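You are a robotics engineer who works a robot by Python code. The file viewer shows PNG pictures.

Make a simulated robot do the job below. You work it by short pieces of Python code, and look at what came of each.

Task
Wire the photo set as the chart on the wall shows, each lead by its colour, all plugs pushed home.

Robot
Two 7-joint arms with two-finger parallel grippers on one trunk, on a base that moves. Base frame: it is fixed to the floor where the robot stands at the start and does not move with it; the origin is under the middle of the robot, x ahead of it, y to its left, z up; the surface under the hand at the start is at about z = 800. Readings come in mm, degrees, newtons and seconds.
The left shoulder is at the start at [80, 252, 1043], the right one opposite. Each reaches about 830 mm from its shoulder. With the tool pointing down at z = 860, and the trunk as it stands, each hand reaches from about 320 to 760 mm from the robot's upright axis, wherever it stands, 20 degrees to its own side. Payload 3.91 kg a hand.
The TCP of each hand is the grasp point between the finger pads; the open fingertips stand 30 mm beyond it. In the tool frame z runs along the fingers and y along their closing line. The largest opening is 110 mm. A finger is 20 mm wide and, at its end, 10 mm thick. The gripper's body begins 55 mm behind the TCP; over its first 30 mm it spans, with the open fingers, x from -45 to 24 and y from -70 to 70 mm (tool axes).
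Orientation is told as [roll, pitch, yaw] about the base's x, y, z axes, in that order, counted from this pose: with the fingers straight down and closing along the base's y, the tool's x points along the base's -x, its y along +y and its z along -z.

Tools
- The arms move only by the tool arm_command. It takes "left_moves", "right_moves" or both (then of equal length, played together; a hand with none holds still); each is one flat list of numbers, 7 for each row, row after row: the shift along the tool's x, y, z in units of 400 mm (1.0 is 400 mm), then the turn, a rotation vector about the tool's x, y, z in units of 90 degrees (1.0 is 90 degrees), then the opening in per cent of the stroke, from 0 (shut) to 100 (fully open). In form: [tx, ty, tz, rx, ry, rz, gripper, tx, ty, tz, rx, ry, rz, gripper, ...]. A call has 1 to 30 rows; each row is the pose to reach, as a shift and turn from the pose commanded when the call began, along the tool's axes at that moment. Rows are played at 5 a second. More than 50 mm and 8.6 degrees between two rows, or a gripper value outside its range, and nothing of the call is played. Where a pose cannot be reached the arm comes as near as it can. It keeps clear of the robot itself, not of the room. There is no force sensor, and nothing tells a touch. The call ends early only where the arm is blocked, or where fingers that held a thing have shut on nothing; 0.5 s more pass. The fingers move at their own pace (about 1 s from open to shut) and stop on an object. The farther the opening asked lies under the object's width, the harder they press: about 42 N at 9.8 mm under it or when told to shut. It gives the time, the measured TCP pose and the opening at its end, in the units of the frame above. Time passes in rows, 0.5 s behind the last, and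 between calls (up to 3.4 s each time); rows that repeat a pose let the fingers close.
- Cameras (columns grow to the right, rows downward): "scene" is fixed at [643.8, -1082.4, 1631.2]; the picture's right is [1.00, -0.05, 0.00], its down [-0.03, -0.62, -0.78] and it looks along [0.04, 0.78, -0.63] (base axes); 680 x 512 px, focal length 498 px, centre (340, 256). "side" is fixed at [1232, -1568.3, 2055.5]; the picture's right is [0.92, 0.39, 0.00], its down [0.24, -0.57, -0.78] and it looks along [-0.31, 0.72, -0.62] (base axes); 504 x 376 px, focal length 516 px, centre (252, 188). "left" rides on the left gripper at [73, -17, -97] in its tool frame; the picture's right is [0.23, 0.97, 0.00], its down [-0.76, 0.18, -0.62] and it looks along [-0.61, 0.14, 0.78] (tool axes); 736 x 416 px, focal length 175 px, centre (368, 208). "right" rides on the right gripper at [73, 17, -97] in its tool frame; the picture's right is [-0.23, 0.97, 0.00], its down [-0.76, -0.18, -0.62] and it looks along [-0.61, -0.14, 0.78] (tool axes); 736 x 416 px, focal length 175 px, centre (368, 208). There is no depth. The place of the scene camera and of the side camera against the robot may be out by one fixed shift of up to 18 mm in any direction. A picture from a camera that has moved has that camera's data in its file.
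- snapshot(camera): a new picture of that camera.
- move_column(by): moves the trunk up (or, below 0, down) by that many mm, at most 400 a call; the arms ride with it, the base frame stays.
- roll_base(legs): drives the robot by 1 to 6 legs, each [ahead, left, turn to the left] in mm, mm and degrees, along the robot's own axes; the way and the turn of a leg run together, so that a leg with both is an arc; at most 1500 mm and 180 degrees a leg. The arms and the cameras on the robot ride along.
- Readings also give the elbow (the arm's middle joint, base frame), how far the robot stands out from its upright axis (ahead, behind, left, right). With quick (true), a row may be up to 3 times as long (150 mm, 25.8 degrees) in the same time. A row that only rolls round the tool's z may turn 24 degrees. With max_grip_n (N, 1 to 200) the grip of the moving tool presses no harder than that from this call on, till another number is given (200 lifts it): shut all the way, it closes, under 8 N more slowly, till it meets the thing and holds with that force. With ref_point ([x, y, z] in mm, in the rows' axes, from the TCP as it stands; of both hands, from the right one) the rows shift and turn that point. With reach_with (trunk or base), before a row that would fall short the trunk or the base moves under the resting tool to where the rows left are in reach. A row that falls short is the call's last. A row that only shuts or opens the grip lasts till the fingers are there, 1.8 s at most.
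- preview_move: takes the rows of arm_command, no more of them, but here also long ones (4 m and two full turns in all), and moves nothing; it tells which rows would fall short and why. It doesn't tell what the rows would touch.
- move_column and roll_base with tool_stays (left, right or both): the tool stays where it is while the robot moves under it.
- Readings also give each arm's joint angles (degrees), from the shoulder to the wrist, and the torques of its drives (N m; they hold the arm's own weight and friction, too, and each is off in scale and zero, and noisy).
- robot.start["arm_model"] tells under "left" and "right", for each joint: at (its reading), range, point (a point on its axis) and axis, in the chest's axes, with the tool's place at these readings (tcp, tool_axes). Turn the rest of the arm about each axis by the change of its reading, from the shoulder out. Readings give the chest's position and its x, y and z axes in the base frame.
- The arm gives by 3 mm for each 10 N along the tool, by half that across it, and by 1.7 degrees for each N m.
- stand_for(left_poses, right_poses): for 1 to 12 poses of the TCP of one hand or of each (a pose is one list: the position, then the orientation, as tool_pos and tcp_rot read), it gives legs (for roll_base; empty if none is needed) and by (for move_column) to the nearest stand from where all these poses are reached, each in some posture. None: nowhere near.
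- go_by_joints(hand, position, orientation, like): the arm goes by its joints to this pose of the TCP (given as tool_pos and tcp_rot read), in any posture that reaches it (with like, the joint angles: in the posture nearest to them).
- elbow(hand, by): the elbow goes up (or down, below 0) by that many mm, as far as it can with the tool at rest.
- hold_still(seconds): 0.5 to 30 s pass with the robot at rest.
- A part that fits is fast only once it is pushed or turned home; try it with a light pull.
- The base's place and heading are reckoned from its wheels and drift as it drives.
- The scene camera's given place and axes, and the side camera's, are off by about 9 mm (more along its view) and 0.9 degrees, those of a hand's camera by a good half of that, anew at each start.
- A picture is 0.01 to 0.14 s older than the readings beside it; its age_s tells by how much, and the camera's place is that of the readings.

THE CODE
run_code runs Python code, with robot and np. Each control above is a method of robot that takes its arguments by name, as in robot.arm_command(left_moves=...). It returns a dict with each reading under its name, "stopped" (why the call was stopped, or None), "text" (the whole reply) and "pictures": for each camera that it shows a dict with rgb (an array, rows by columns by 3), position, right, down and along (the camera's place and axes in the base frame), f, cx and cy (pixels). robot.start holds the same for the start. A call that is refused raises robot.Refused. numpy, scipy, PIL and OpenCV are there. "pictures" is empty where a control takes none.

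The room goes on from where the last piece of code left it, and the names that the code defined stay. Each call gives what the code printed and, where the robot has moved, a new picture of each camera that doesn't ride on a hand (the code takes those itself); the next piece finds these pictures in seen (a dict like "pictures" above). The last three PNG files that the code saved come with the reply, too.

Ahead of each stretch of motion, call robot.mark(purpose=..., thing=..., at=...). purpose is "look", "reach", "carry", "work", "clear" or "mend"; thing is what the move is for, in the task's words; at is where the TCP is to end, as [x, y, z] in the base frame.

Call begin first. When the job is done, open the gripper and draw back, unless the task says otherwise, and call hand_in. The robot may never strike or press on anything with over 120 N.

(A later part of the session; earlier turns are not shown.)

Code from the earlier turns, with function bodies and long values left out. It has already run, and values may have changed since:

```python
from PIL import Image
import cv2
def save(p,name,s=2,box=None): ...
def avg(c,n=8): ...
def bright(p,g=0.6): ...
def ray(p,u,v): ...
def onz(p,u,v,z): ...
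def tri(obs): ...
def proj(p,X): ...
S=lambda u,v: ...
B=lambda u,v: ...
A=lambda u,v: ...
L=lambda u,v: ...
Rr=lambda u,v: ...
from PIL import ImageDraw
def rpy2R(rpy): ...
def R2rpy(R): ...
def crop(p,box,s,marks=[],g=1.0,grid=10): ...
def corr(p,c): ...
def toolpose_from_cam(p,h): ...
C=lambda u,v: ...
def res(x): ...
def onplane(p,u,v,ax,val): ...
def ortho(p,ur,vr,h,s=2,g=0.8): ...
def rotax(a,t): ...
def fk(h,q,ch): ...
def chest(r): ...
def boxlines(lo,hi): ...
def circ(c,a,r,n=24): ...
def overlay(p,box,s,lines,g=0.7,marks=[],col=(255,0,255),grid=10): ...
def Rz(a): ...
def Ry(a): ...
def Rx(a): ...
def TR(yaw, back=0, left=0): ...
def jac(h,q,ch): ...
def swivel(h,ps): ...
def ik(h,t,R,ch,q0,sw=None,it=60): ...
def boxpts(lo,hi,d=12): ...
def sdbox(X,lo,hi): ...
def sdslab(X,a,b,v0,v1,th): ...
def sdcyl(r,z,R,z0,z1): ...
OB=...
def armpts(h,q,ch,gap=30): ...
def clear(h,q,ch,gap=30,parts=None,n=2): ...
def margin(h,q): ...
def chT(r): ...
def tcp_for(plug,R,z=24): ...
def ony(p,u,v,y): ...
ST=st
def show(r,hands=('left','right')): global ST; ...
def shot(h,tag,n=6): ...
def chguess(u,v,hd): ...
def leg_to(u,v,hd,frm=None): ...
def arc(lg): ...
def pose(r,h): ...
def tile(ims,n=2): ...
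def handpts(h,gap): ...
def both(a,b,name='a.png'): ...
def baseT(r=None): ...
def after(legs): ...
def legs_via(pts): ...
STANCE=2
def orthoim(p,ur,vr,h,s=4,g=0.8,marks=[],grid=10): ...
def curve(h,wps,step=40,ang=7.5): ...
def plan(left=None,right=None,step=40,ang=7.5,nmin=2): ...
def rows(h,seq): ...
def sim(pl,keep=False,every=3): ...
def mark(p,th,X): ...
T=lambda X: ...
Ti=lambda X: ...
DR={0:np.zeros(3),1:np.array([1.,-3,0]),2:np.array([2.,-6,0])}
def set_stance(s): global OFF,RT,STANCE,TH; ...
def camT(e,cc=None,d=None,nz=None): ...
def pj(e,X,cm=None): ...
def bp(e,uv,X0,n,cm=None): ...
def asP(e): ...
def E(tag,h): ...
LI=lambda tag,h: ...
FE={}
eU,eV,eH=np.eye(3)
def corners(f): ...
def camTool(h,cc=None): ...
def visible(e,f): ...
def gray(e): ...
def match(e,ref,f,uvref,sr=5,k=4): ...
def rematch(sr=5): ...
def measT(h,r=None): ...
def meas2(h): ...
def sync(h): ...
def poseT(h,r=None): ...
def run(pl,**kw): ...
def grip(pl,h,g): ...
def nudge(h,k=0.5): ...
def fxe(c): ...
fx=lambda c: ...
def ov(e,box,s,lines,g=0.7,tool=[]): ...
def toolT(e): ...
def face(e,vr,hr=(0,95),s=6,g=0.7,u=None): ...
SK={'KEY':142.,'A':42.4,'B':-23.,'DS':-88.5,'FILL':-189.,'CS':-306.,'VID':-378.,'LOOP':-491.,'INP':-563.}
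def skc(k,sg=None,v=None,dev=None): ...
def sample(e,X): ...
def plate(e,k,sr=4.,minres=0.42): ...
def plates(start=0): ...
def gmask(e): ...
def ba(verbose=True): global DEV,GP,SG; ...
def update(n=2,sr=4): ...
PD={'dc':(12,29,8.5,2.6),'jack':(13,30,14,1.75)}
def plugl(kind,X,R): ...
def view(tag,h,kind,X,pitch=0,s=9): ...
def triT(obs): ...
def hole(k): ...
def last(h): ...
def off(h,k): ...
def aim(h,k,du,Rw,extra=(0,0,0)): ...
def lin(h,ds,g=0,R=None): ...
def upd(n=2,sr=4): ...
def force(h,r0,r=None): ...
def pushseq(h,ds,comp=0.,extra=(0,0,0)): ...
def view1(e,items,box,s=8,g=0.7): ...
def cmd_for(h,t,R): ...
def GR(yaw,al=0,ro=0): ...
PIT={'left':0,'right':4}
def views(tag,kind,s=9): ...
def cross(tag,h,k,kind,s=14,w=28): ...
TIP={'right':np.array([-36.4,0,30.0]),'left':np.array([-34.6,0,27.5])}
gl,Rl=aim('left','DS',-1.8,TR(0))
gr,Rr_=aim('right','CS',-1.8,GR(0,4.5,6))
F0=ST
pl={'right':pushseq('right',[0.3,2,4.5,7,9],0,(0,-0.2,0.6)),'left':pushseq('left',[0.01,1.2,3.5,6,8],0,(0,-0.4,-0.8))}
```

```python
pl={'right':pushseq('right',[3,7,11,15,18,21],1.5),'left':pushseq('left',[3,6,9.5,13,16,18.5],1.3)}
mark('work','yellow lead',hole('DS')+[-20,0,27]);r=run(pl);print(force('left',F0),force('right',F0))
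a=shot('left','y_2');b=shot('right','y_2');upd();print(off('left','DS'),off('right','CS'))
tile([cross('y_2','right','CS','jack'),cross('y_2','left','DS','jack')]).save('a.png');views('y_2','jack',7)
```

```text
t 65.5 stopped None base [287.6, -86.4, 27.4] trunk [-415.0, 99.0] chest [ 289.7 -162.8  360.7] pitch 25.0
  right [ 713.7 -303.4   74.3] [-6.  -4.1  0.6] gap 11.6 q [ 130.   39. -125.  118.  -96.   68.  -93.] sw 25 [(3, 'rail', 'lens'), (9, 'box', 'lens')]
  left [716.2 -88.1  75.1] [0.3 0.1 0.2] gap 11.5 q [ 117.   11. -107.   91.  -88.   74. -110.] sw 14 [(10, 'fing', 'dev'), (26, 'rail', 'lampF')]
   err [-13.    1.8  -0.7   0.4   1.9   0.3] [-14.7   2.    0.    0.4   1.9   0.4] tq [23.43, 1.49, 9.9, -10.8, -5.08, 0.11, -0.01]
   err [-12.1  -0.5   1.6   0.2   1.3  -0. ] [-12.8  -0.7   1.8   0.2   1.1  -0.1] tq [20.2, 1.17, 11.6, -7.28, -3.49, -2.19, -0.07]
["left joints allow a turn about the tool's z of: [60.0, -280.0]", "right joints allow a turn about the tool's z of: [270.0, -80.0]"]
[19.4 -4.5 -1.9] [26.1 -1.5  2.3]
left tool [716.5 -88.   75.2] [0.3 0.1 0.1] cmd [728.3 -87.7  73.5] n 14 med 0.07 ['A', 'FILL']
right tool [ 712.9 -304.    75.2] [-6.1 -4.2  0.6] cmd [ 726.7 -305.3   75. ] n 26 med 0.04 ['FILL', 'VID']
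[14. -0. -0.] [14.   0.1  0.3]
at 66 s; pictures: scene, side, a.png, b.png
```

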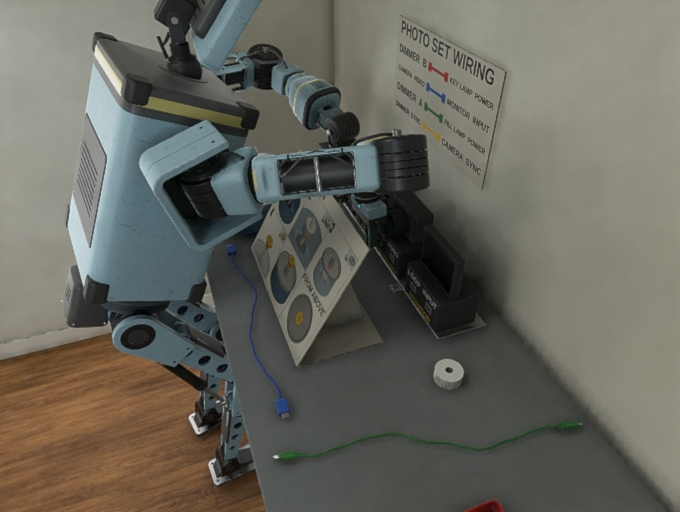

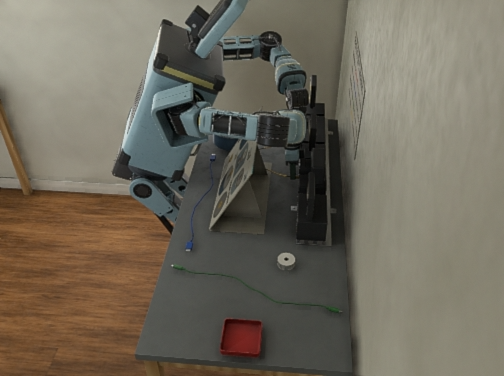

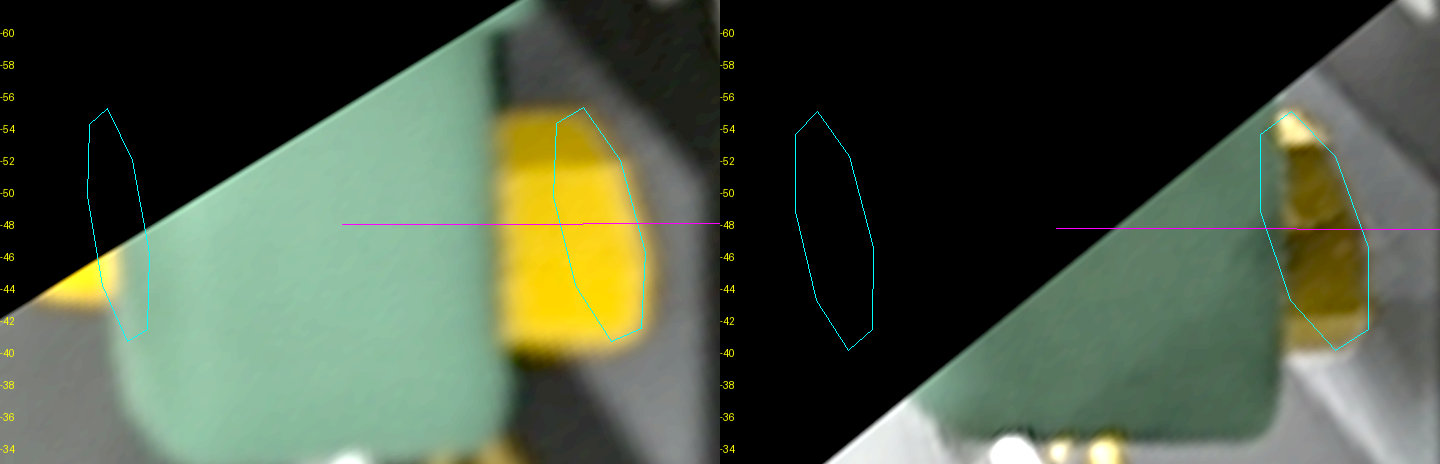

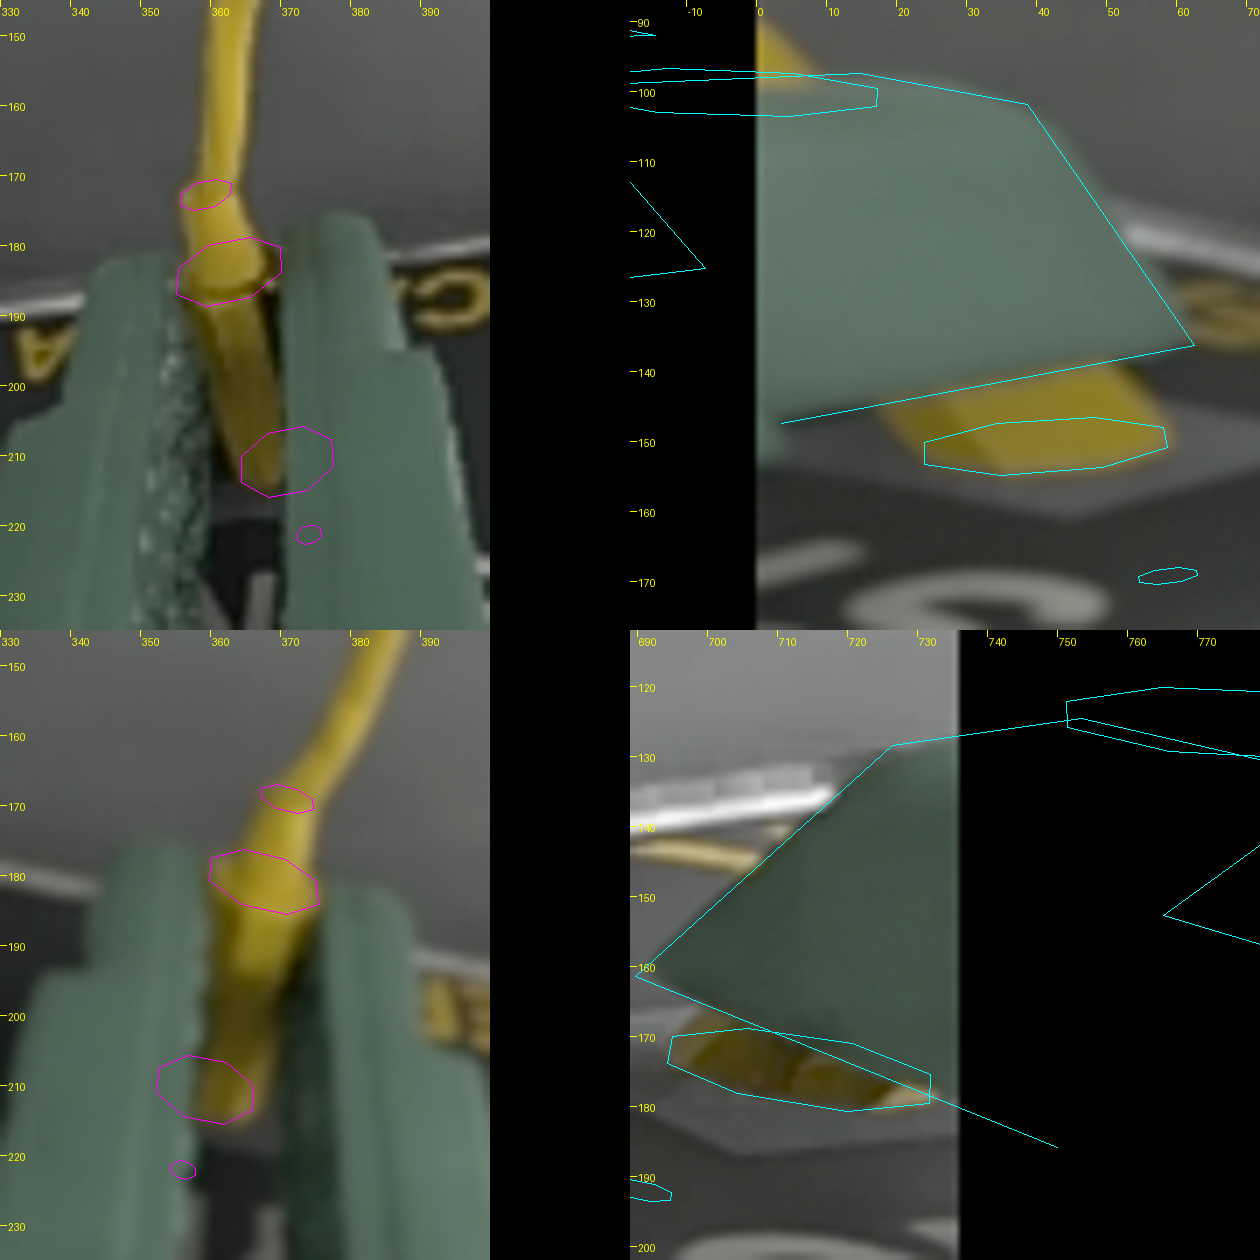

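```python
pl={'right':pushseq('right',[-7,-13.5,-17],-1.5),'left':pushseq('left',[-6,-11,-14],-1.3)}
mark('work','yellow lead',hole('DS')+[-21,0,27]);r=run(pl);print(force('left',F0),force('right',F0))
a=shot('left','y_3');b=shot('right','y_3');upd();print(off('left','DS'),off('right','CS'))
tile([orthoim(LI('start','left'),(350,410),(-200,-110),5,9),orthoim(LI('s1','right'),(350,410),(-200,-110),5,9),orthoim(LI('ready','right'),(350,410),(-200,-110),5,9),orthoim(LI('yelR_pre','right'),(350,410),(-200,-110),5,9),orthoim(LI('start','right'),(350,410),(-710,-620),5,9),orthoim(LI('fix','scene'),(350,410),(-710,-620),5,9)]).save('a.png')
```

```text
t 66.5 stopped None base [289.5, -84.7, 27.1] trunk [-415.0, 99.0] chest [ 296.1 -164.   360.4] pitch 25.2
  right [ 713.2 -303.5   73.8] [-5.9 -5.   0.5] gap 11.6 q [ 130.   40. -125.  120.  -98.   68.  -90.] sw 24 [(4, 'rail', 'lens'), (8, 'box', 'lens')]
  left [716.1 -87.9  75.1] [-0.2 -0.1 -0. ] gap 11.5 q [ 118.   11. -108.   92.  -88.   72. -109.] sw 14 [(9, 'fing', 'dev'), (26, 'rail', 'lampF')]
   err [ 2.8  1.8 -2.2  0.5 -0.5  0.2] [ 2.6  0.9 -2.4  0.4 -0.5  0.3] tq [15.12, -1.05, 5.66, 1.11, 0.91, 0.79, 0.12]
   err [ 1.2 -0.2  0.8 -0.3 -0.2 -0.2] [ 0.2 -0.5  0.5 -0.4 -0.2 -0.3] tq [15.15, 0.45, 8.15, -1.24, -0.05, 0.35, 0.03]
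["left joints allow a turn about the tool's z of: [60.0, -280.0]", "right joints allow a turn about the tool's z of: [260.0, -80.0]"]
[-0.3  0.9 -1.1] [-4.6 -3.2  3.9]
left tool [716.4 -87.7  75.1] [-0.2 -0.1 -0. ] cmd [714.9 -87.7  74.3] n 13 med 0.04 ['A', 'FILL']
right tool [ 712.4 -304.    74.7] [-6.  -5.   0.5] cmd [ 710.4 -305.2   76. ] n 25 med 0.03 ['FILL', 'VID']
[14. -0.  0.] [13.9  0.   0.5]
at 66 s; pictures: scene, side, a.png
```

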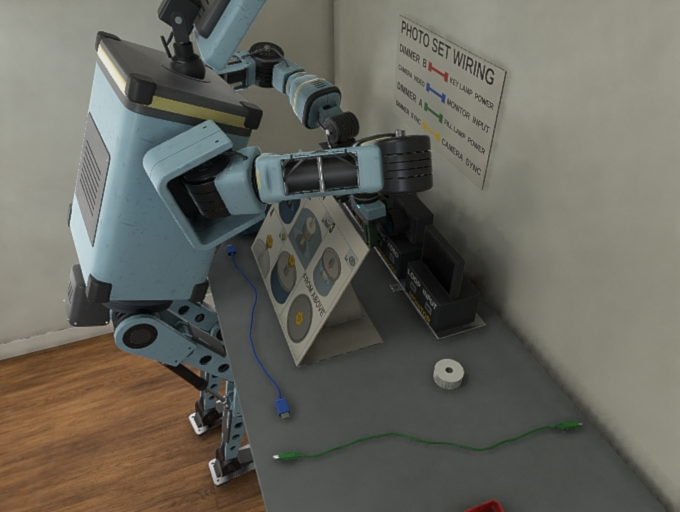

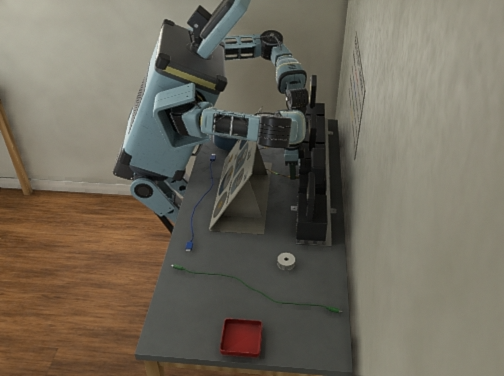

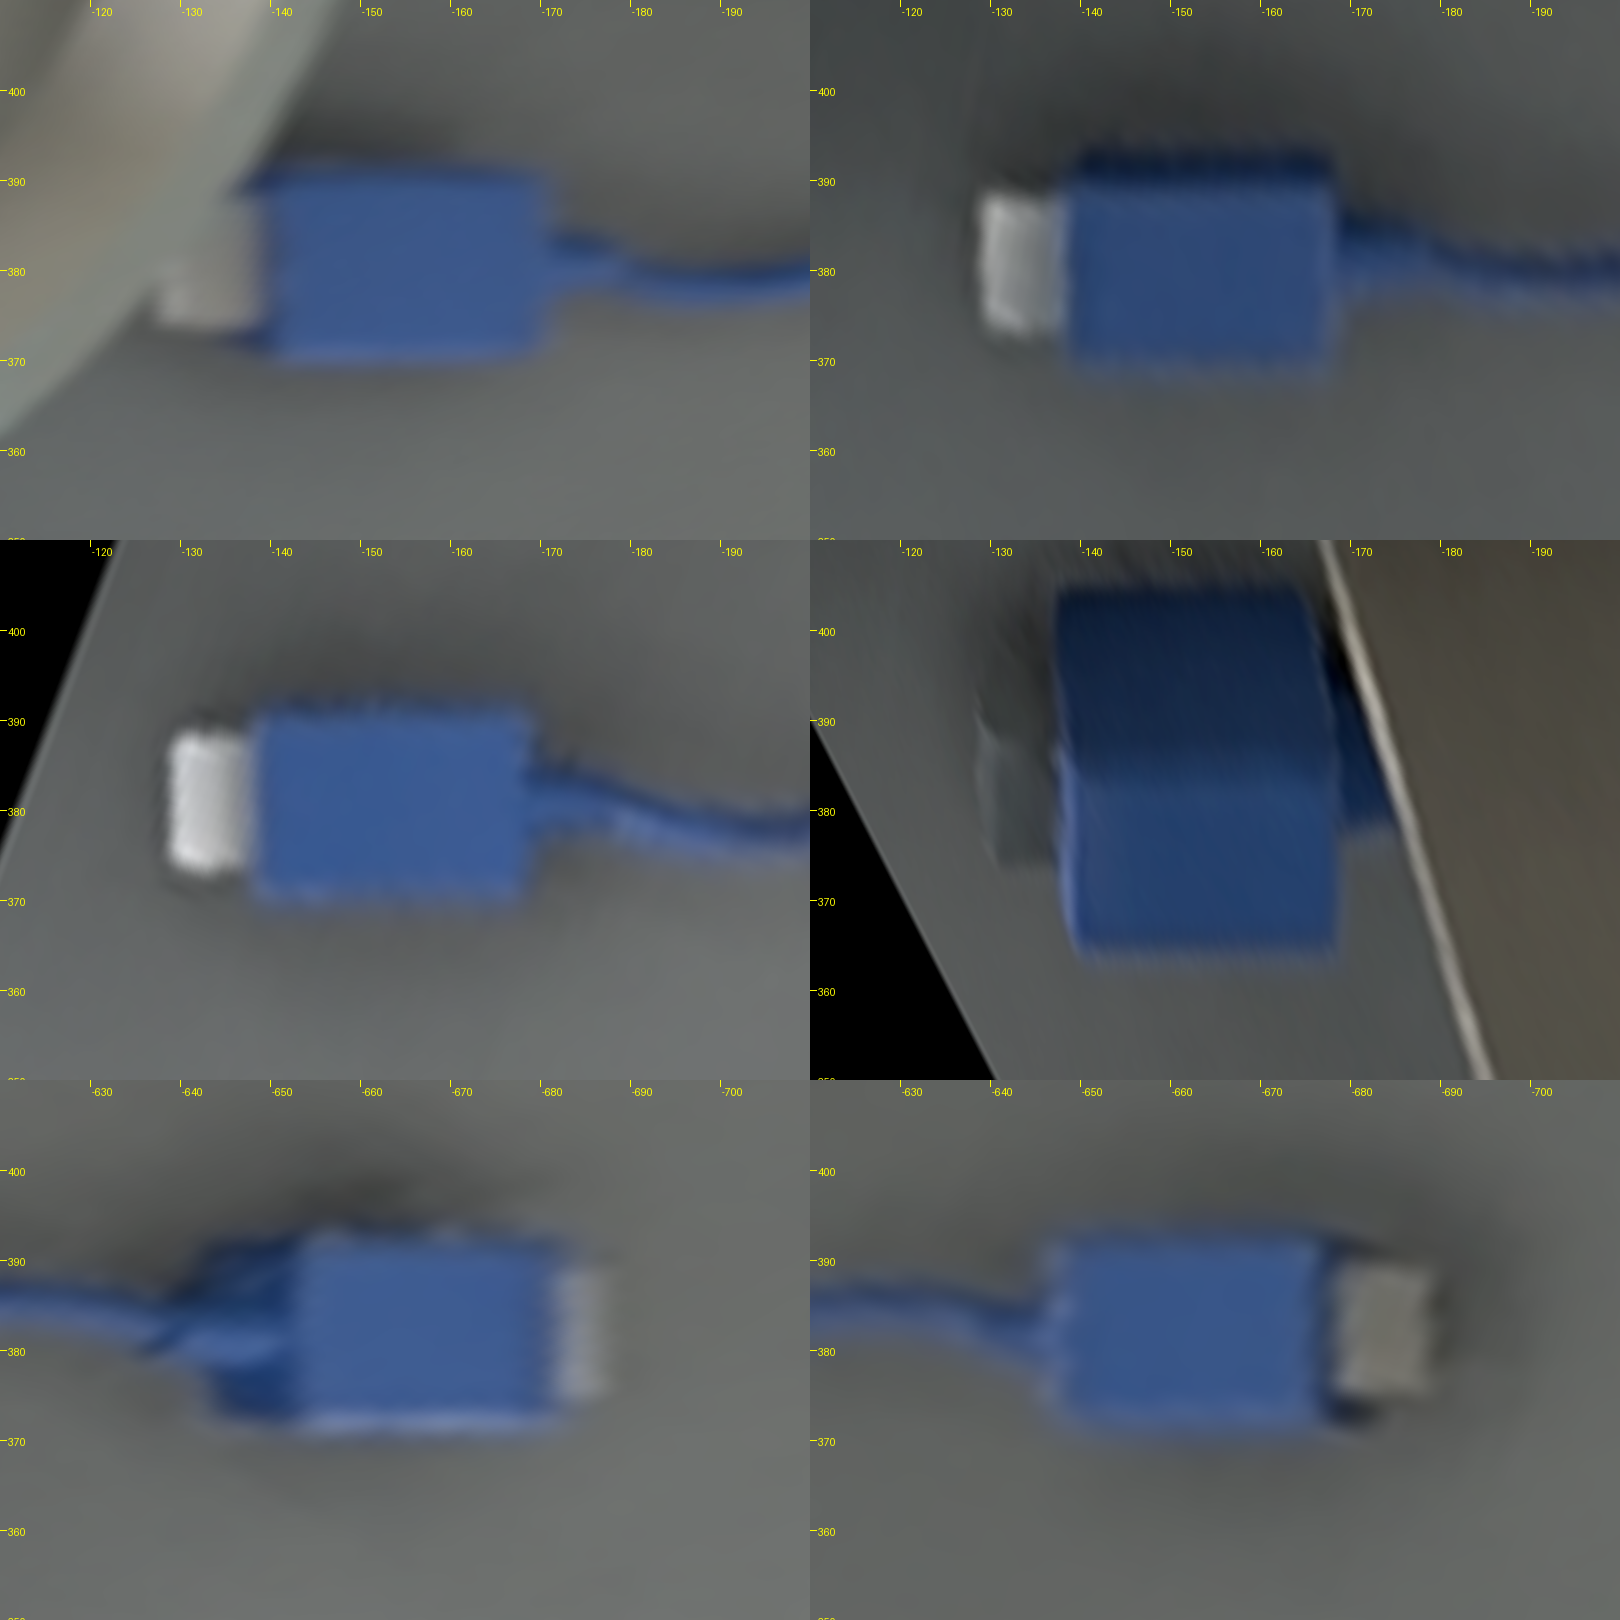

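```python
r=run({'left':lin('left',[(-2.5,0,0)]),'right':lin('right',[(2.3,0.8,-0.8)])});print(force('left',F0),force('right',F0))
a=shot('left','y_4');upd(1);o=off('left','DS');print(o)
if o[0]>13.4:
    mark('clear','yellow lead',hole('DS')+[-21,0,27])
    r=run({'left':lin('left',[(3,0,0.4)])+lin('left',[(3,0,0.4)],28),'right':lin('right',[(0,0,0)])+lin('right',[(0,0,0)],28)});nudge('left',.7);nudge('right',.7)
    a=shot('left','y_done');b=shot('right','y_done');both(a,b)
e=E('y_pre','right');print([bp(e,(u/2,v/2),[0,-499,0],eV) for u,v in[(299,236),(190,122),(80,8)]])
e=E('fix','side');print([bp(e,A(u,v)[1:],[0,-499,0],eV) for u,v in[(665,790),(595,605)]])
print(triT([('ydrag','right',270.5,169),('s2','right',257.5,122),('drag','right',0,0)][:2]))
for k in('bd03','bd13','bd23','bd33','bd00','bd10'): print(k,FE[k]['X'])
print([bp(E('s1','right'),(u/2,(v-832)/2),[0,0,260],eH) for u,v in[(830,900),(832,1200)]],[bp(E('s2','right'),(u/2,(v-832)/2),[0,0,260],eH) for u,v in[(450,840),(555,1235)]])
```

```text
t 67.0 stopped None base [289.1, -84.8, 27.1] trunk [-415.0, 99.0] chest [ 295.9 -163.9  360.4] pitch 25.2
  left [716.2 -87.1  73.8] [-0.1 -0.6 -0. ] gap 11.5 q [ 118.   11. -108.   93.  -89.   72. -108.] sw 14 [(10, 'fing', 'dev'), (27, 'rail', 'lampF')]
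  right [ 713.4 -303.4   74.1] [-6.1 -4.5  0.7] gap 11.6 q [ 130.   39. -125.  120.  -97.   68.  -91.] sw 24 [(4, 'rail', 'lens'), (9, 'box', 'lens')]
   err [ 3.8  0.6 -0.5 -0.2 -0.7 -0.2] [ 3.   0.2  0.8 -0.3 -0.8 -0.2] tq [14.01, -1.64, 7.71, 1.76, 1.49, 0.85, 0.07]
   err [ 0.8  1.1 -1.1  0.3  0.   0.4] [-1.6  1.3 -0.2  0.2  0.1  0.3] tq [14.9, -1.67, 5.74, -0.66, 0.38, 0.45, -0.01]
["left joints allow a turn about the tool's z of: [60.0, -280.0]", "right joints allow a turn about the tool's z of: [260.0, -80.0]"]
[-8.4  0.7  0.6] [-1.1 -1.9  0.6]
left tool [715.7 -87.7  74.8] [-0.2 -0.6  0. ] cmd [712.4 -87.7  74.3] n 13 med 0.04 ['A', 'FILL']
[13.6  0.1  0. ]
t 67.9 stopped None base [289.0, -84.8, 27.1] trunk [-415.0, 99.0] chest [ 295.6 -163.1  361.6] pitch 25.1
  left [714.2 -89.   75.4] [ 0.   0.  -0.1] gap 28.6 q [ 118.   11. -108.   93.  -88.   72. -109.] sw 14 [(10, 'fing', 'dev'), (27, 'rail', 'lampF')]
  right [ 712.9 -304.6   74.6] [-6.1 -4.5  0.6] gap 28.7 q [ 130.   39. -125.  120.  -97.   68.  -91.] sw 24 [(3, 'rail', 'lens'), (9, 'box', 'lens')]
   err [-1.2 -1.3  0.7 -0.1 -0.1 -0.3] [-1.   0.2  0.1 -0.1 -0.4 -0.2] tq [15.39, -0.79, 8.72, -1.48, -0.08, 0.19, 0.0]
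   err [ 0.3 -0.1 -0.6  0.3  0.   0.3] [-2.2  0.9 -0.4  0.2  0.1  0.3] tq [14.85, -2.74, 7.19, -0.05, 0.13, 0.1, -0.05]
["left joints allow a turn about the tool's z of: [60.0, -280.0]", "right joints allow a turn about the tool's z of: [260.0, -80.0]"]
[array([ 615.1, -499. ,   -2. ]), array([ 573.2, -499. ,   -3. ]), array([ 543.2, -499. ,   -3.5])]
[array([ 616.3, -499. ,    2.1]), array([ 566.3, -499. ,  166.7])]
(array([ 548.3, -246.9,  191.2]), array([1.4, 1.4]))
bd03 [ 563.9 -200.9  230.8]
bd13 [ 566.1 -266.8  234.1]
bd23 [ 564.2 -339.3  230.5]
bd33 [ 565.2 -406.4  231.2]
bd00 [ 456.2 -198.3   44.1]
bd10 [ 452.7 -268.5   37.5]
[array([ 586. , -188.5,  260. ]), array([ 585.4, -308.6,  260. ])] [array([ 585.1, -159.3,  260. ]), array([ 587. , -316.9,  260. ])]
at 68 s; pictures: scene, side, a.png
```

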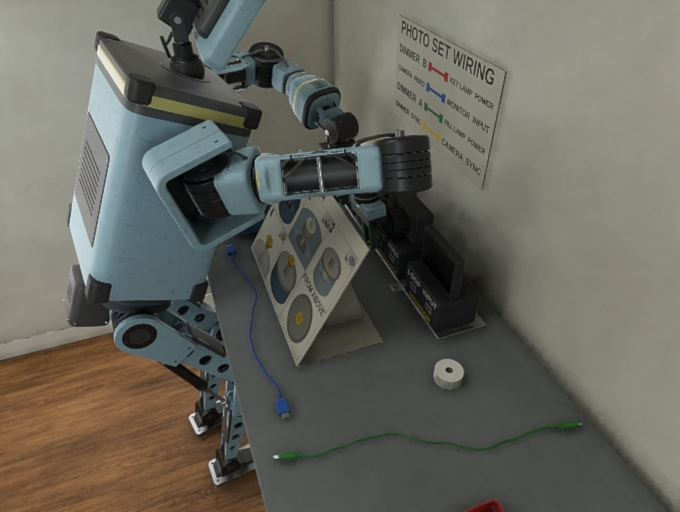

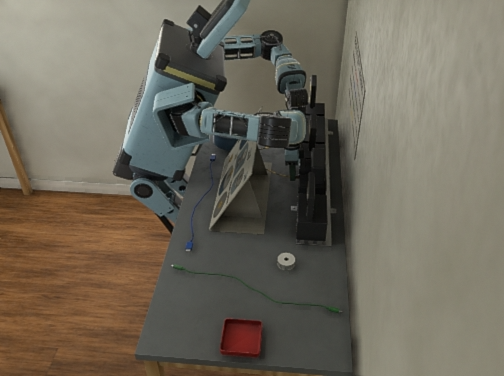

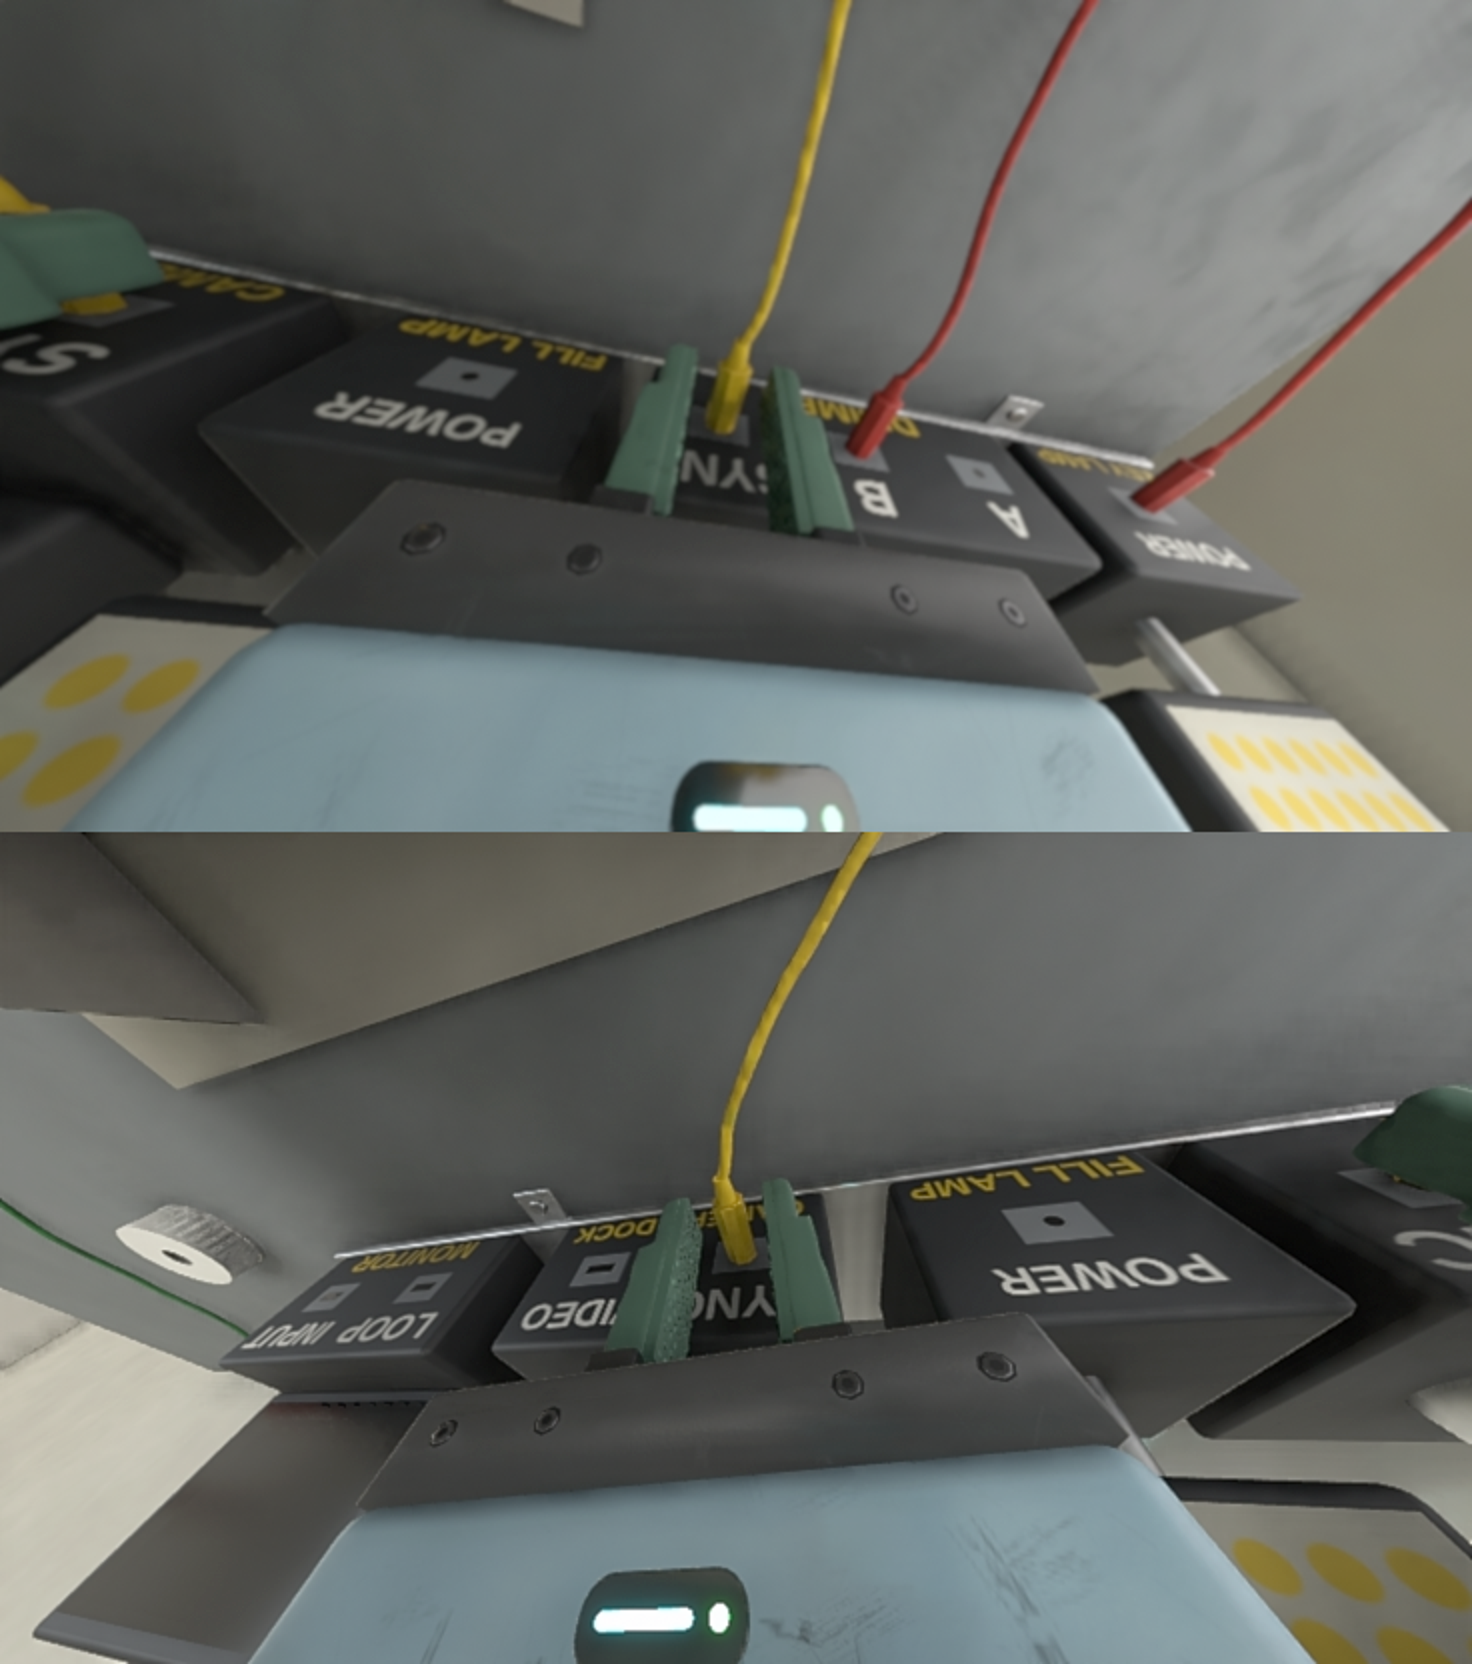

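```python
upd()
ims=[orthoim(LI(t,h),(690,745),(SK[k]-20,SK[k]+20),53.7,10,0.7) for t,h,k in[('y_2','left','DS'),('y_done','left','DS'),('y_2','right','CS'),('y_done','right','CS'),('red_p5','left','KEY'),('red_done','left','KEY'),('red_p3','right','B'),('y_done','left','B')]]
tile(ims,4).save('a.png')
def gus(X,v): 
    d=np.maximum(((X[:,0]-616)*191+X[:,2]*62)/200.8,-((X[:,0]-432)*258-X[:,2]*152)/299.4);e=np.abs(X[:,1]-v)-2
    return np.hypot(np.maximum(d,0),np.maximum(e,0))+np.minimum(np.maximum(d,e),0)
OB['strut']=lambda X:np.minimum(gus(X,-243),gus(X,-499))
OB['board']=lambda X:sdslab(X,(432,2),(585.5,262),-580,-160,2.5)
HW,HT,HL,HP=21,11,30,9.5
qLf=np.array(ST['left_joint angles']);qRf=np.array(ST['right_joint angles'])
for stn in[(265,-400,0),(265,-450,0),(255,-450,-10),(265,-500,0),(255,-400,-10)]:
    ch=chguess(*stn);print(stn)
    for k,(h,p,R,z) in {'VID':('left',(697,-379,47.7),TR(0,13),27),'INP':('right',(704,-564,47.7),TR(0),25)}.items():
        o=[]
        for sw in(15,28,42):
            q,e=ik(h,tcp_for(p,R,z),R,ch,qLf if h=='left' else qRf,sw);o+=[int(margin(h,q).min()),clear(h,q,ch,parts=['wrist','fore','upper'],n=1)]
        print(' ',k,*o,q.round(0),clear(h,q,ch,21,parts=['rail','box','cam','neck'],n=2))
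```

```text
left tool [714.6 -88.2  74.7] [ 0.  -0.2  0. ] cmd [714.6 -88.1  75. ] n 11 med 0.05 ['A', 'FILL']
right tool [ 712.1 -304.4   74.8] [-6.2 -4.5  0.5] cmd [ 712.  -304.2   74.8] n 23 med 0.02 ['FILL', 'VID']
(265, -400, 0)
  VID 31 [(2, 'fore', 'board')] 26 [(7, 'fore', 'board')] 16 [(16, 'fore', 'board')] [ 138.    4. -130.  112.  -96.   50.  -73.] [(14, 'box', 'lens'), (20, 'cam', 'board')]
  INP 29 [(45, 'fore', 'board')] 20 [(45, 'wrist', 'mon')] 7 [(45, 'wrist', 'mon')] [ 141.   25. -140.  114.  -80.   47. -105.] [(15, 'box', 'mon'), (32, 'neck', 'mon')]
(265, -450, 0)
  VID 25 [(-1, 'fore', 'board')] 24 [(6, 'fore', 'board')] 13 [(17, 'fore', 'board')] [ 139.   12. -133.  118. -101.   49.  -74.] [(14, 'box', 'lens'), (20, 'cam', 'board')]
  INP 32 [(45, 'wrist', 'mon')] 22 [(45, 'wrist', 'mon')] 10 [(45, 'wrist', 'mon')] [ 139.   18. -136.  111.  -78.   48. -101.] [(15, 'box', 'mon'), (32, 'neck', 'mon')]
(255, -450, -10)
  VID 18 [(4, 'fore', 'board')] 18 [(14, 'fore', 'board')] 8 [(15, 'wrist', 'board')] [ 142.   22. -139.  126. -106.   50.  -66.] [(14, 'box', 'lens'), (20, 'cam', 'board')]
  INP 37 [(38, 'fore', 'board')] 26 [(40, 'fore', 'board')] 15 [(41, 'fore', 'board')] [ 136.    6. -131.   98.  -71.   51. -113.] [(15, 'box', 'mon'), (32, 'neck', 'mon')]
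(265, -500, 0)
  VID 21 [(-1, 'fore', 'board')] 21 [(3, 'fore', 'board')] 9 [(15, 'fore', 'board')] [ 141.   19. -137.  123. -105.   48.  -76.] [(14, 'box', 'lens'), (20, 'cam', 'board')]
  INP 36 [(45, 'wrist', 'mon')] 25 [(45, 'wrist', 'mon')] 14 [(45, 'wrist', 'mon')] [ 138.   11. -133.  107.  -75.   49.  -98.] [(15, 'box', 'mon'), (32, 'neck', 'mon')]
(255, -400, -10)
  VID 23 [(9, 'fore', 'board')] 23 [(16, 'fore', 'board')] 12 [(15, 'wrist', 'board')] [ 140.   14. -135.  120. -101.   51.  -65.] [(14, 'box', 'lens'), (20, 'cam', 'board')]
  INP 37 [(32, 'fore', 'board')] 24 [(34, 'fore', 'board')] 13 [(38, 'fore', 'board')] [ 137.   13. -134.  102.  -72.   50. -116.] [(15, 'box', 'mon'), (32, 'neck', 'mon')]
at 68 s; pictures: a.png
```

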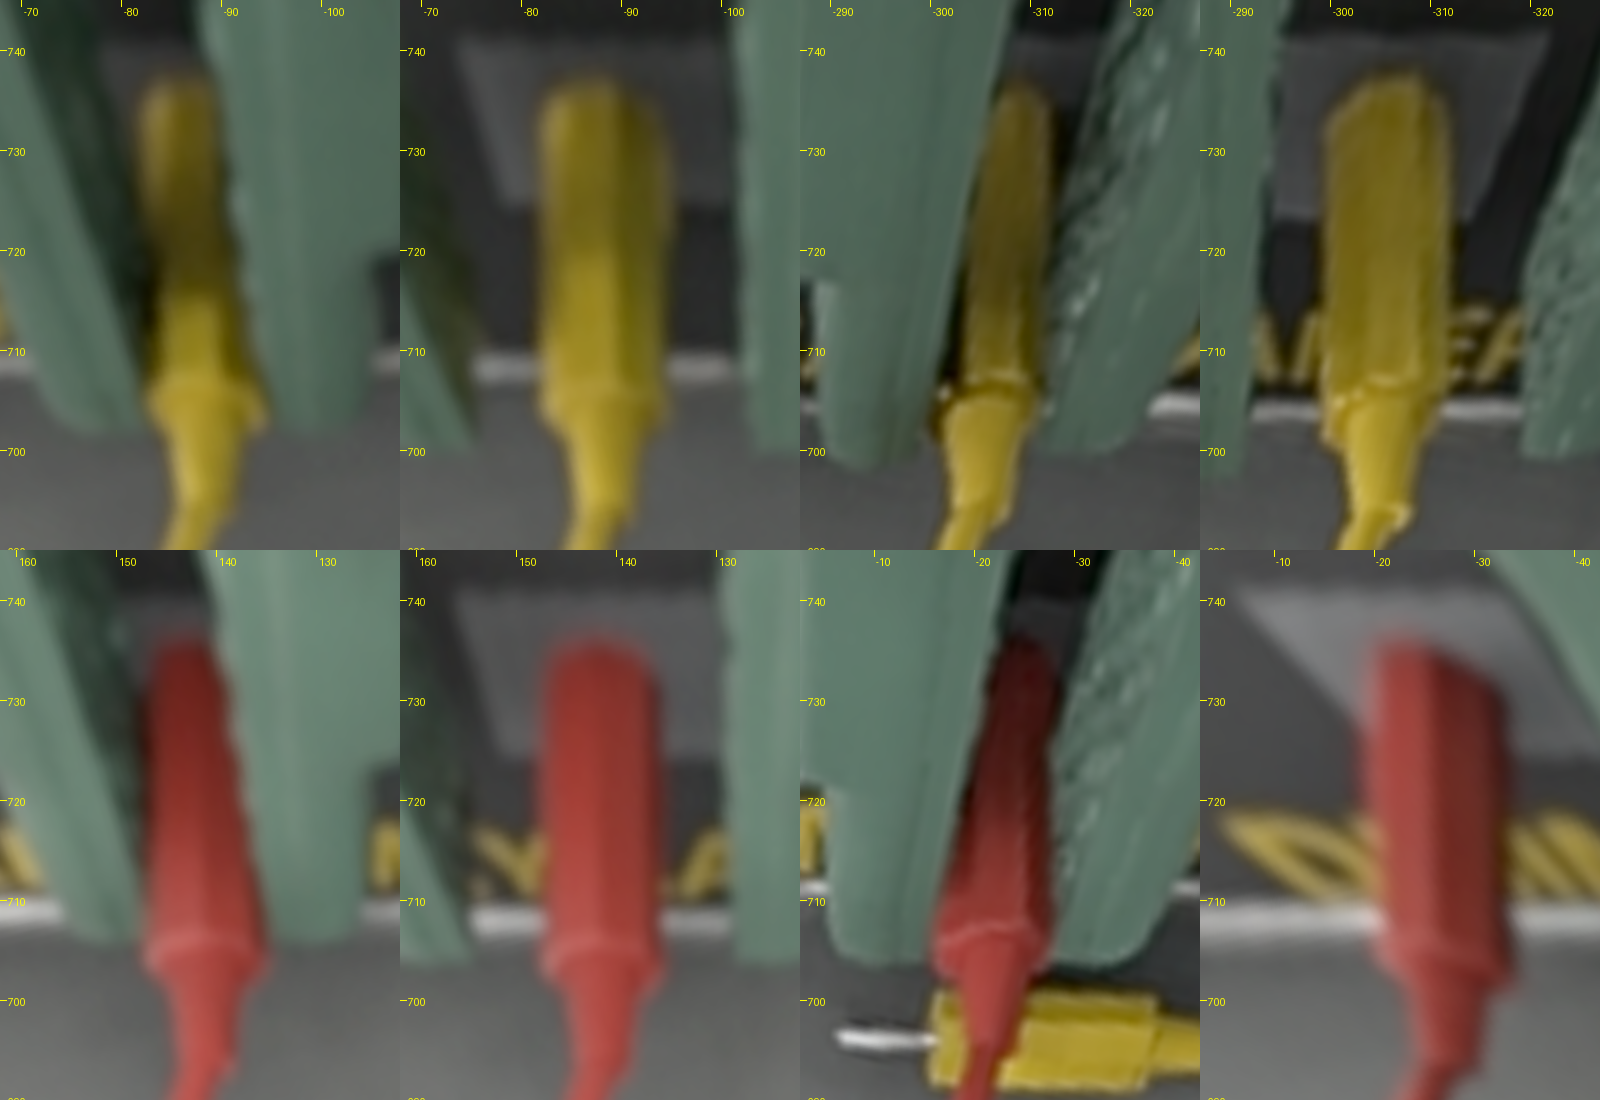

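```python
for stn in[(30,-410,0),(0,-410,-5),(-30,-410,0)]:
    ch=chguess(*stn);print(stn)
    for k,(h,p,R,z) in {'bL':('left',(381,-166,4.5),GR(90,13),27),'bR':('right',(382,-658,4.5),GR(-90),25),'bLup':('left',(400,-166,345),GR(90,13),27),'bRup':('right',(400,-658,345),GR(-90),25)}.items():
        o=[];q=qLf if h=='left' else qRf
        for sw in(20,10,0):
            q,e=ik(h,tcp_for(p,R,z),R,ch,q,sw);o+=[q.round(0),int(margin(h,q).min())]
        print(' ',k,*o,clear(h,q,ch,40,n=1))
def rel(stn,p,R):
    # pose now (table frame) that becomes p,R once the base stands at stn
    b=baseT();M=Rz(b[2]-stn[2]);return M@(np.array(p,float)-[stn[0],stn[1],0])+[b[0],b[1],0],M@R
SP=(0,-410,0)
pL,RL=rel(SP,(381,-172,320),GR(90,8));pR,RR=rel(SP,(382,-658,330),GR(-90))
pl=plan(left=[((710,-88,118),TR(0),28,20),((670,-20,220),TR(35),36),(pL,RL,42)],right=[((704,-300,118),GR(0,3,6),28,20),((700,-298,200),GR(-15,0,3),32),((685,-310,300),GR(-55),38),(pR,RR,42)],step=35);sim(pl,True,2)
```

```text
(30, -410, 0)
  bL [ 121.   44. -125.  130. -109.   77.   -1.] 13 [ 109.   48. -112.  130. -112.   86.   -4.] 13 [  96.   51.  -97.  130. -115.   94.   -8.] 13 [(19, 'fing', 'board')]
  bR [ 123.   55. -127.  131. -108.   64.  -11.] 12 [ 108.   59. -110.  131. -111.   73.  -14.] 12 [  91.   61.  -91.  131. -113.   82.  -18.] 12 [(63, 'rail', 'board')]
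  bLup [ 166.   46. -110.  120.  -57.  101.  -23.] 4 [154.  48. -96. 120. -60. 109. -18.] 5 [142.  47. -82. 120. -63. 117. -14.] -1 [(171, 'fing', 'board')]
  bRup [ 176.   51. -122.  120.  -51.   90.  -32.] -5 [ 163.   55. -107.  120.  -55.   97.  -27.] 6 [149.  56. -89. 120. -59. 104. -22.] 10 [(184, 'fing', 'board')]
(0, -410, -5)
  bL [ 121.   50. -126.  129. -108.   77.   -3.] 15 [ 109.   54. -111.  129. -111.   86.   -6.] 15 [  94.   56.  -93.  129. -115.   94.  -10.] 15 [(19, 'fing', 'board')]
  bR [ 121.   46. -123.  121. -102.   64.  -18.] 22 [ 110.   49. -109.  121. -106.   72.  -20.] 22 [  97.   51.  -94.  121. -109.   81.  -23.] 22 [(63, 'rail', 'board')]
  bLup [ 170.   49. -118.  118.  -58.  101.  -25.] 0 [ 158.   52. -103.  118.  -61.  109.  -20.] 5 [145.  52. -86. 118. -64. 117. -16.] -1 [(171, 'fing', 'board')]
  bRup [ 164.   44. -114.  110.  -55.   91.  -36.] 6 [ 153.   46. -100.  110.  -59.   98.  -31.] 16 [142.  47. -85. 110. -64. 105. -27.] 9 [(184, 'fing', 'board')]
(-30, -410, 0)
  bL [ 120.   42. -122.  119. -104.   76.  -11.] 25 [ 110.   46. -109.  119. -108.   85.  -13.] 25 [  98.   47.  -95.  119. -113.   93.  -16.] 22 [(19, 'fing', 'board')]
  bR [ 122.   51. -123.  120. -101.   64.  -20.] 23 [ 109.   54. -108.  120. -105.   72.  -22.] 24 [  95.   56.  -90.  120. -109.   81.  -25.] 24 [(63, 'rail', 'board')]
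  bLup [ 161.   41. -111.  108.  -62.  102.  -30.] 9 [150.  43. -98. 108. -66. 110. -26.] 5 [140.  43. -84. 108. -71. 117. -23.] -2 [(171, 'fing', 'board')]
  bRup [ 167.   47. -120.  109.  -55.   91.  -37.] 2 [ 156.   50. -105.  109.  -60.   98.  -33.] 13 [144.  51. -90. 109. -65. 105. -29.] 9 [(184, 'fing', 'board')]
left 1 [712.2 -88.1 103.5] [ 120.   12. -106.   94.  -86.   74. -108.] m 34 sw 14 [(15, 'fing', 'dev'), (30, 'rail', 'lampF')]
left 3 [703.1 -80.  145.7] [ 124.   14. -104.   98.  -83.   77.  -98.] m 37 sw 14 [(30, 'rail', 'lampF'), (32, 'fing', 'dev')]
left 5 [684.8 -47.2 191.3] [ 130.   21. -102.  105.  -79.   80.  -84.] m 34 sw 14 [(56, 'cam', 'board'), (62, 'rail', 'lampF')]
left 7 [666.  -13.  226.9] [ 134.   28. -101.  111.  -75.   83.  -71.] m 32 sw 14 [(91, 'cam', 'board'), (115, 'box', 'lampK')]
left 9 [648.5  18.4 255.8] [ 139.   33. -100.  115.  -72.   86.  -58.] m 28 sw 14 [(119, 'fing', 'lampK'), (122, 'cam', 'board')]
left 11 [630.6  51.2 281.5] [ 143.   38. -101.  118.  -69.   90.  -45.] m 25 sw 14 [(115, 'fing', 'lampK'), (142, 'rail', 'lampK')]
left 13 [612.3  85.4 302.6] [ 148.   44. -102.  121.  -67.   93.  -34.] m 21 sw 14 [(132, 'fing', 'lampK'), (140, 'fore', 'lwall')]
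left 15 [593.6 121.2 317.4] [ 154.   49. -106.  123.  -64.   96.  -24.] m 15 sw 14 [(119, 'fore', 'lwall'), (137, 'upper', 'lwall')]
left 16 [588.8 130.4 320. ] [ 156.   50. -108.  123.  -64.   96.  -22.] m 13 sw 14 [(114, 'fore', 'lwall'), (133, 'upper', 'lwall')]
right 1 [ 706.9 -301.5   95.7] [ 133.   40. -125.  121.  -94.   69.  -92.] m 22 sw 24 [(9, 'rail', 'lens'), (18, 'fing', 'dev')]
right 3 [ 702.7 -299.2  140.3] [ 139.   41. -123.  122.  -85.   71.  -91.] m 22 sw 24 [(16, 'cam', 'board'), (24, 'fing', 'lens')]
right 5 [ 700.  -298.   200.2] [ 148.   42. -122.  121.  -73.   74.  -86.] m 22 sw 24 [(39, 'fing', 'lens'), (40, 'rail', 'lampF')]
right 7 [ 696.1 -299.4  238.9] [ 153.   43. -121.  121.  -68.   76.  -76.] m 16 sw 24 [(59, 'fing', 'lampF'), (69, 'fing', 'lens')]
right 9 [ 691.4 -303.   270.7] [ 158.   44. -121.  121.  -63.   78.  -65.] m 11 sw 24 [(71, 'fing', 'lampF'), (74, 'fing', 'board')]
right 11 [ 686.2 -308.6  295.5] [ 162.   45. -122.  121.  -60.   79.  -55.] m 7 sw 24 [(70, 'fing', 'board'), (87, 'fing', 'lampF')]
right 13 [ 680.5 -320.   314.1] [ 167.   47. -123.  121.  -57.   81.  -44.] m 3 sw 24 [(66, 'fing', 'board'), (105, 'fing', 'lampF')]
right 15 [ 674.1 -342.2  327.6] [ 173.   49. -127.  122.  -55.   82.  -35.] m -2 sw 24 [(66, 'fing', 'board'), (116, 'fore', 'strut')]
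right 16 [ 672.4 -348.4  330. ] [ 175.   50. -129.  122.  -55.   82.  -33.] m -4 sw 24 [(66, 'fing', 'board'), (115, 'fore', 'strut')]
every row is in reach
at 68 s; pictures: scene, side
```

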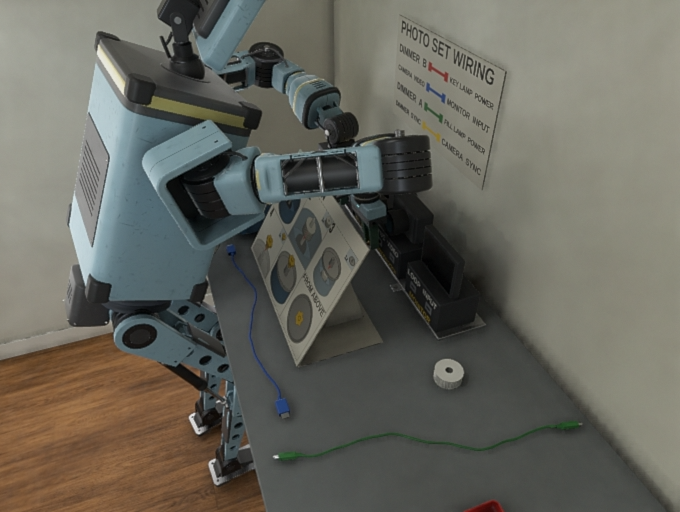

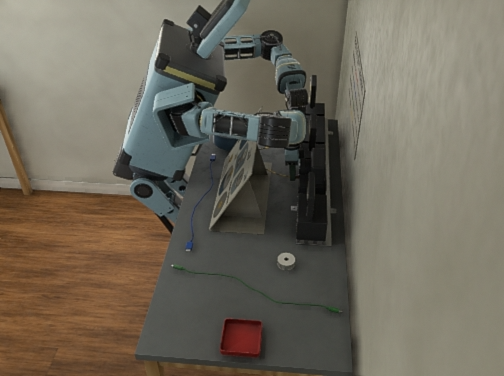

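```python
mark('clear','yellow lead',pL);r=run(pl)
def drive(pts,**kw):
    d=DR[STANCE].copy();r=robot.roll_base(legs=legs_via(pts),**kw);s=max(DR)+1;DR[s]=d;set_stance(s);show(r);sync('left');sync('right');print(baseT());return r
if not r['stopped']:
    mark('reach','blue lead',(381,-172,320));r=drive([SP])
    a=shot('left','b0');b=shot('right','b0');both(a,b);upd(2,7);print(DR[STANCE])
    tile([orthoim(LI('b0','left'),(340,450),(-220,-100),4.5,6),orthoim(LI('b0','right'),(330,450),(-790,-560),4.5,4)]).save('b.png')
```

```text
t 71.8 stopped None base [289.0, -84.8, 27.1] trunk [-415.0, 99.0] chest [ 294.9 -164.1  360.3] pitch 25.2
  left [591.8 131.3 320.4] [  0.2  -8.1 100. ] gap 41.9 q [ 154.   50. -106.  122.  -64.   98.  -22.] sw 13 [(114, 'fore', 'lwall'), (134, 'upper', 'lwall')]
  right [ 672.6 -346.6  329.4] [ -0.1  -0.2 -80.3] gap 40.6 q [ 154.   55. -104.  122.  -62.   94.  -25.] sw 9 [(66, 'fing', 'board'), (109, 'fore', 'strut')]
   err [3.  0.9 0.4 0.1 0.2 0.2] [ 2.7  1.1 -1.7  0.1  0.2  0.2] tq [9.92, -4.34, 7.26, -4.28, -0.13, 0.36, 0.01]
   err [ 0.2  1.8 -0.6 -0.2  0.1 -0.1] [ 0.5  2.9 -1.1 -0.2  0.2 -0. ] tq [12.39, -6.2, 6.49, -3.21, 0.01, 0.03, 0.05]
["left joints allow a turn about the tool's z of: [150.0, -200.0]", "right joints allow a turn about the tool's z of: [200.0, -150.0]"]
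t 74.4 stopped None base [120.0, -389.1, 17.8] trunk [-415.0, 99.0] chest [  48.1 -411.1  359.5] pitch 25.2
  left [ 388.7 -170.   318.6] [ 0.2 -8.1 90.2] gap 41.9 q [ 154.   50. -106.  122.  -64.   98.  -22.] sw 13 [(152, 'fing', 'board'), (168, 'fing', 'strut')]
  right [ 388.9 -654.9  328.2] [  0.   -0.2 -89.8] gap 40.6 q [ 154.   55. -104.  122.  -62.   94.  -25.] sw 9 [(171, 'fing', 'board'), (187, 'rail', 'board')]
[   1.9 -409.1    0.5]
left tool [ 383.  -173.5  318.7] [ 0.2 -8.1 90.1] cmd [ 383.  -173.5  318.9] n 8 med 0.11 []
right tool [ 382.8 -657.8  328.3] [ -0.1  -0.2 -89.9] cmd [ 382.8 -657.8  328.3] n 0 med None []
[-2.  -6.4 -0.1]
at 74 s; pictures: scene, side, a.png, b.png
```

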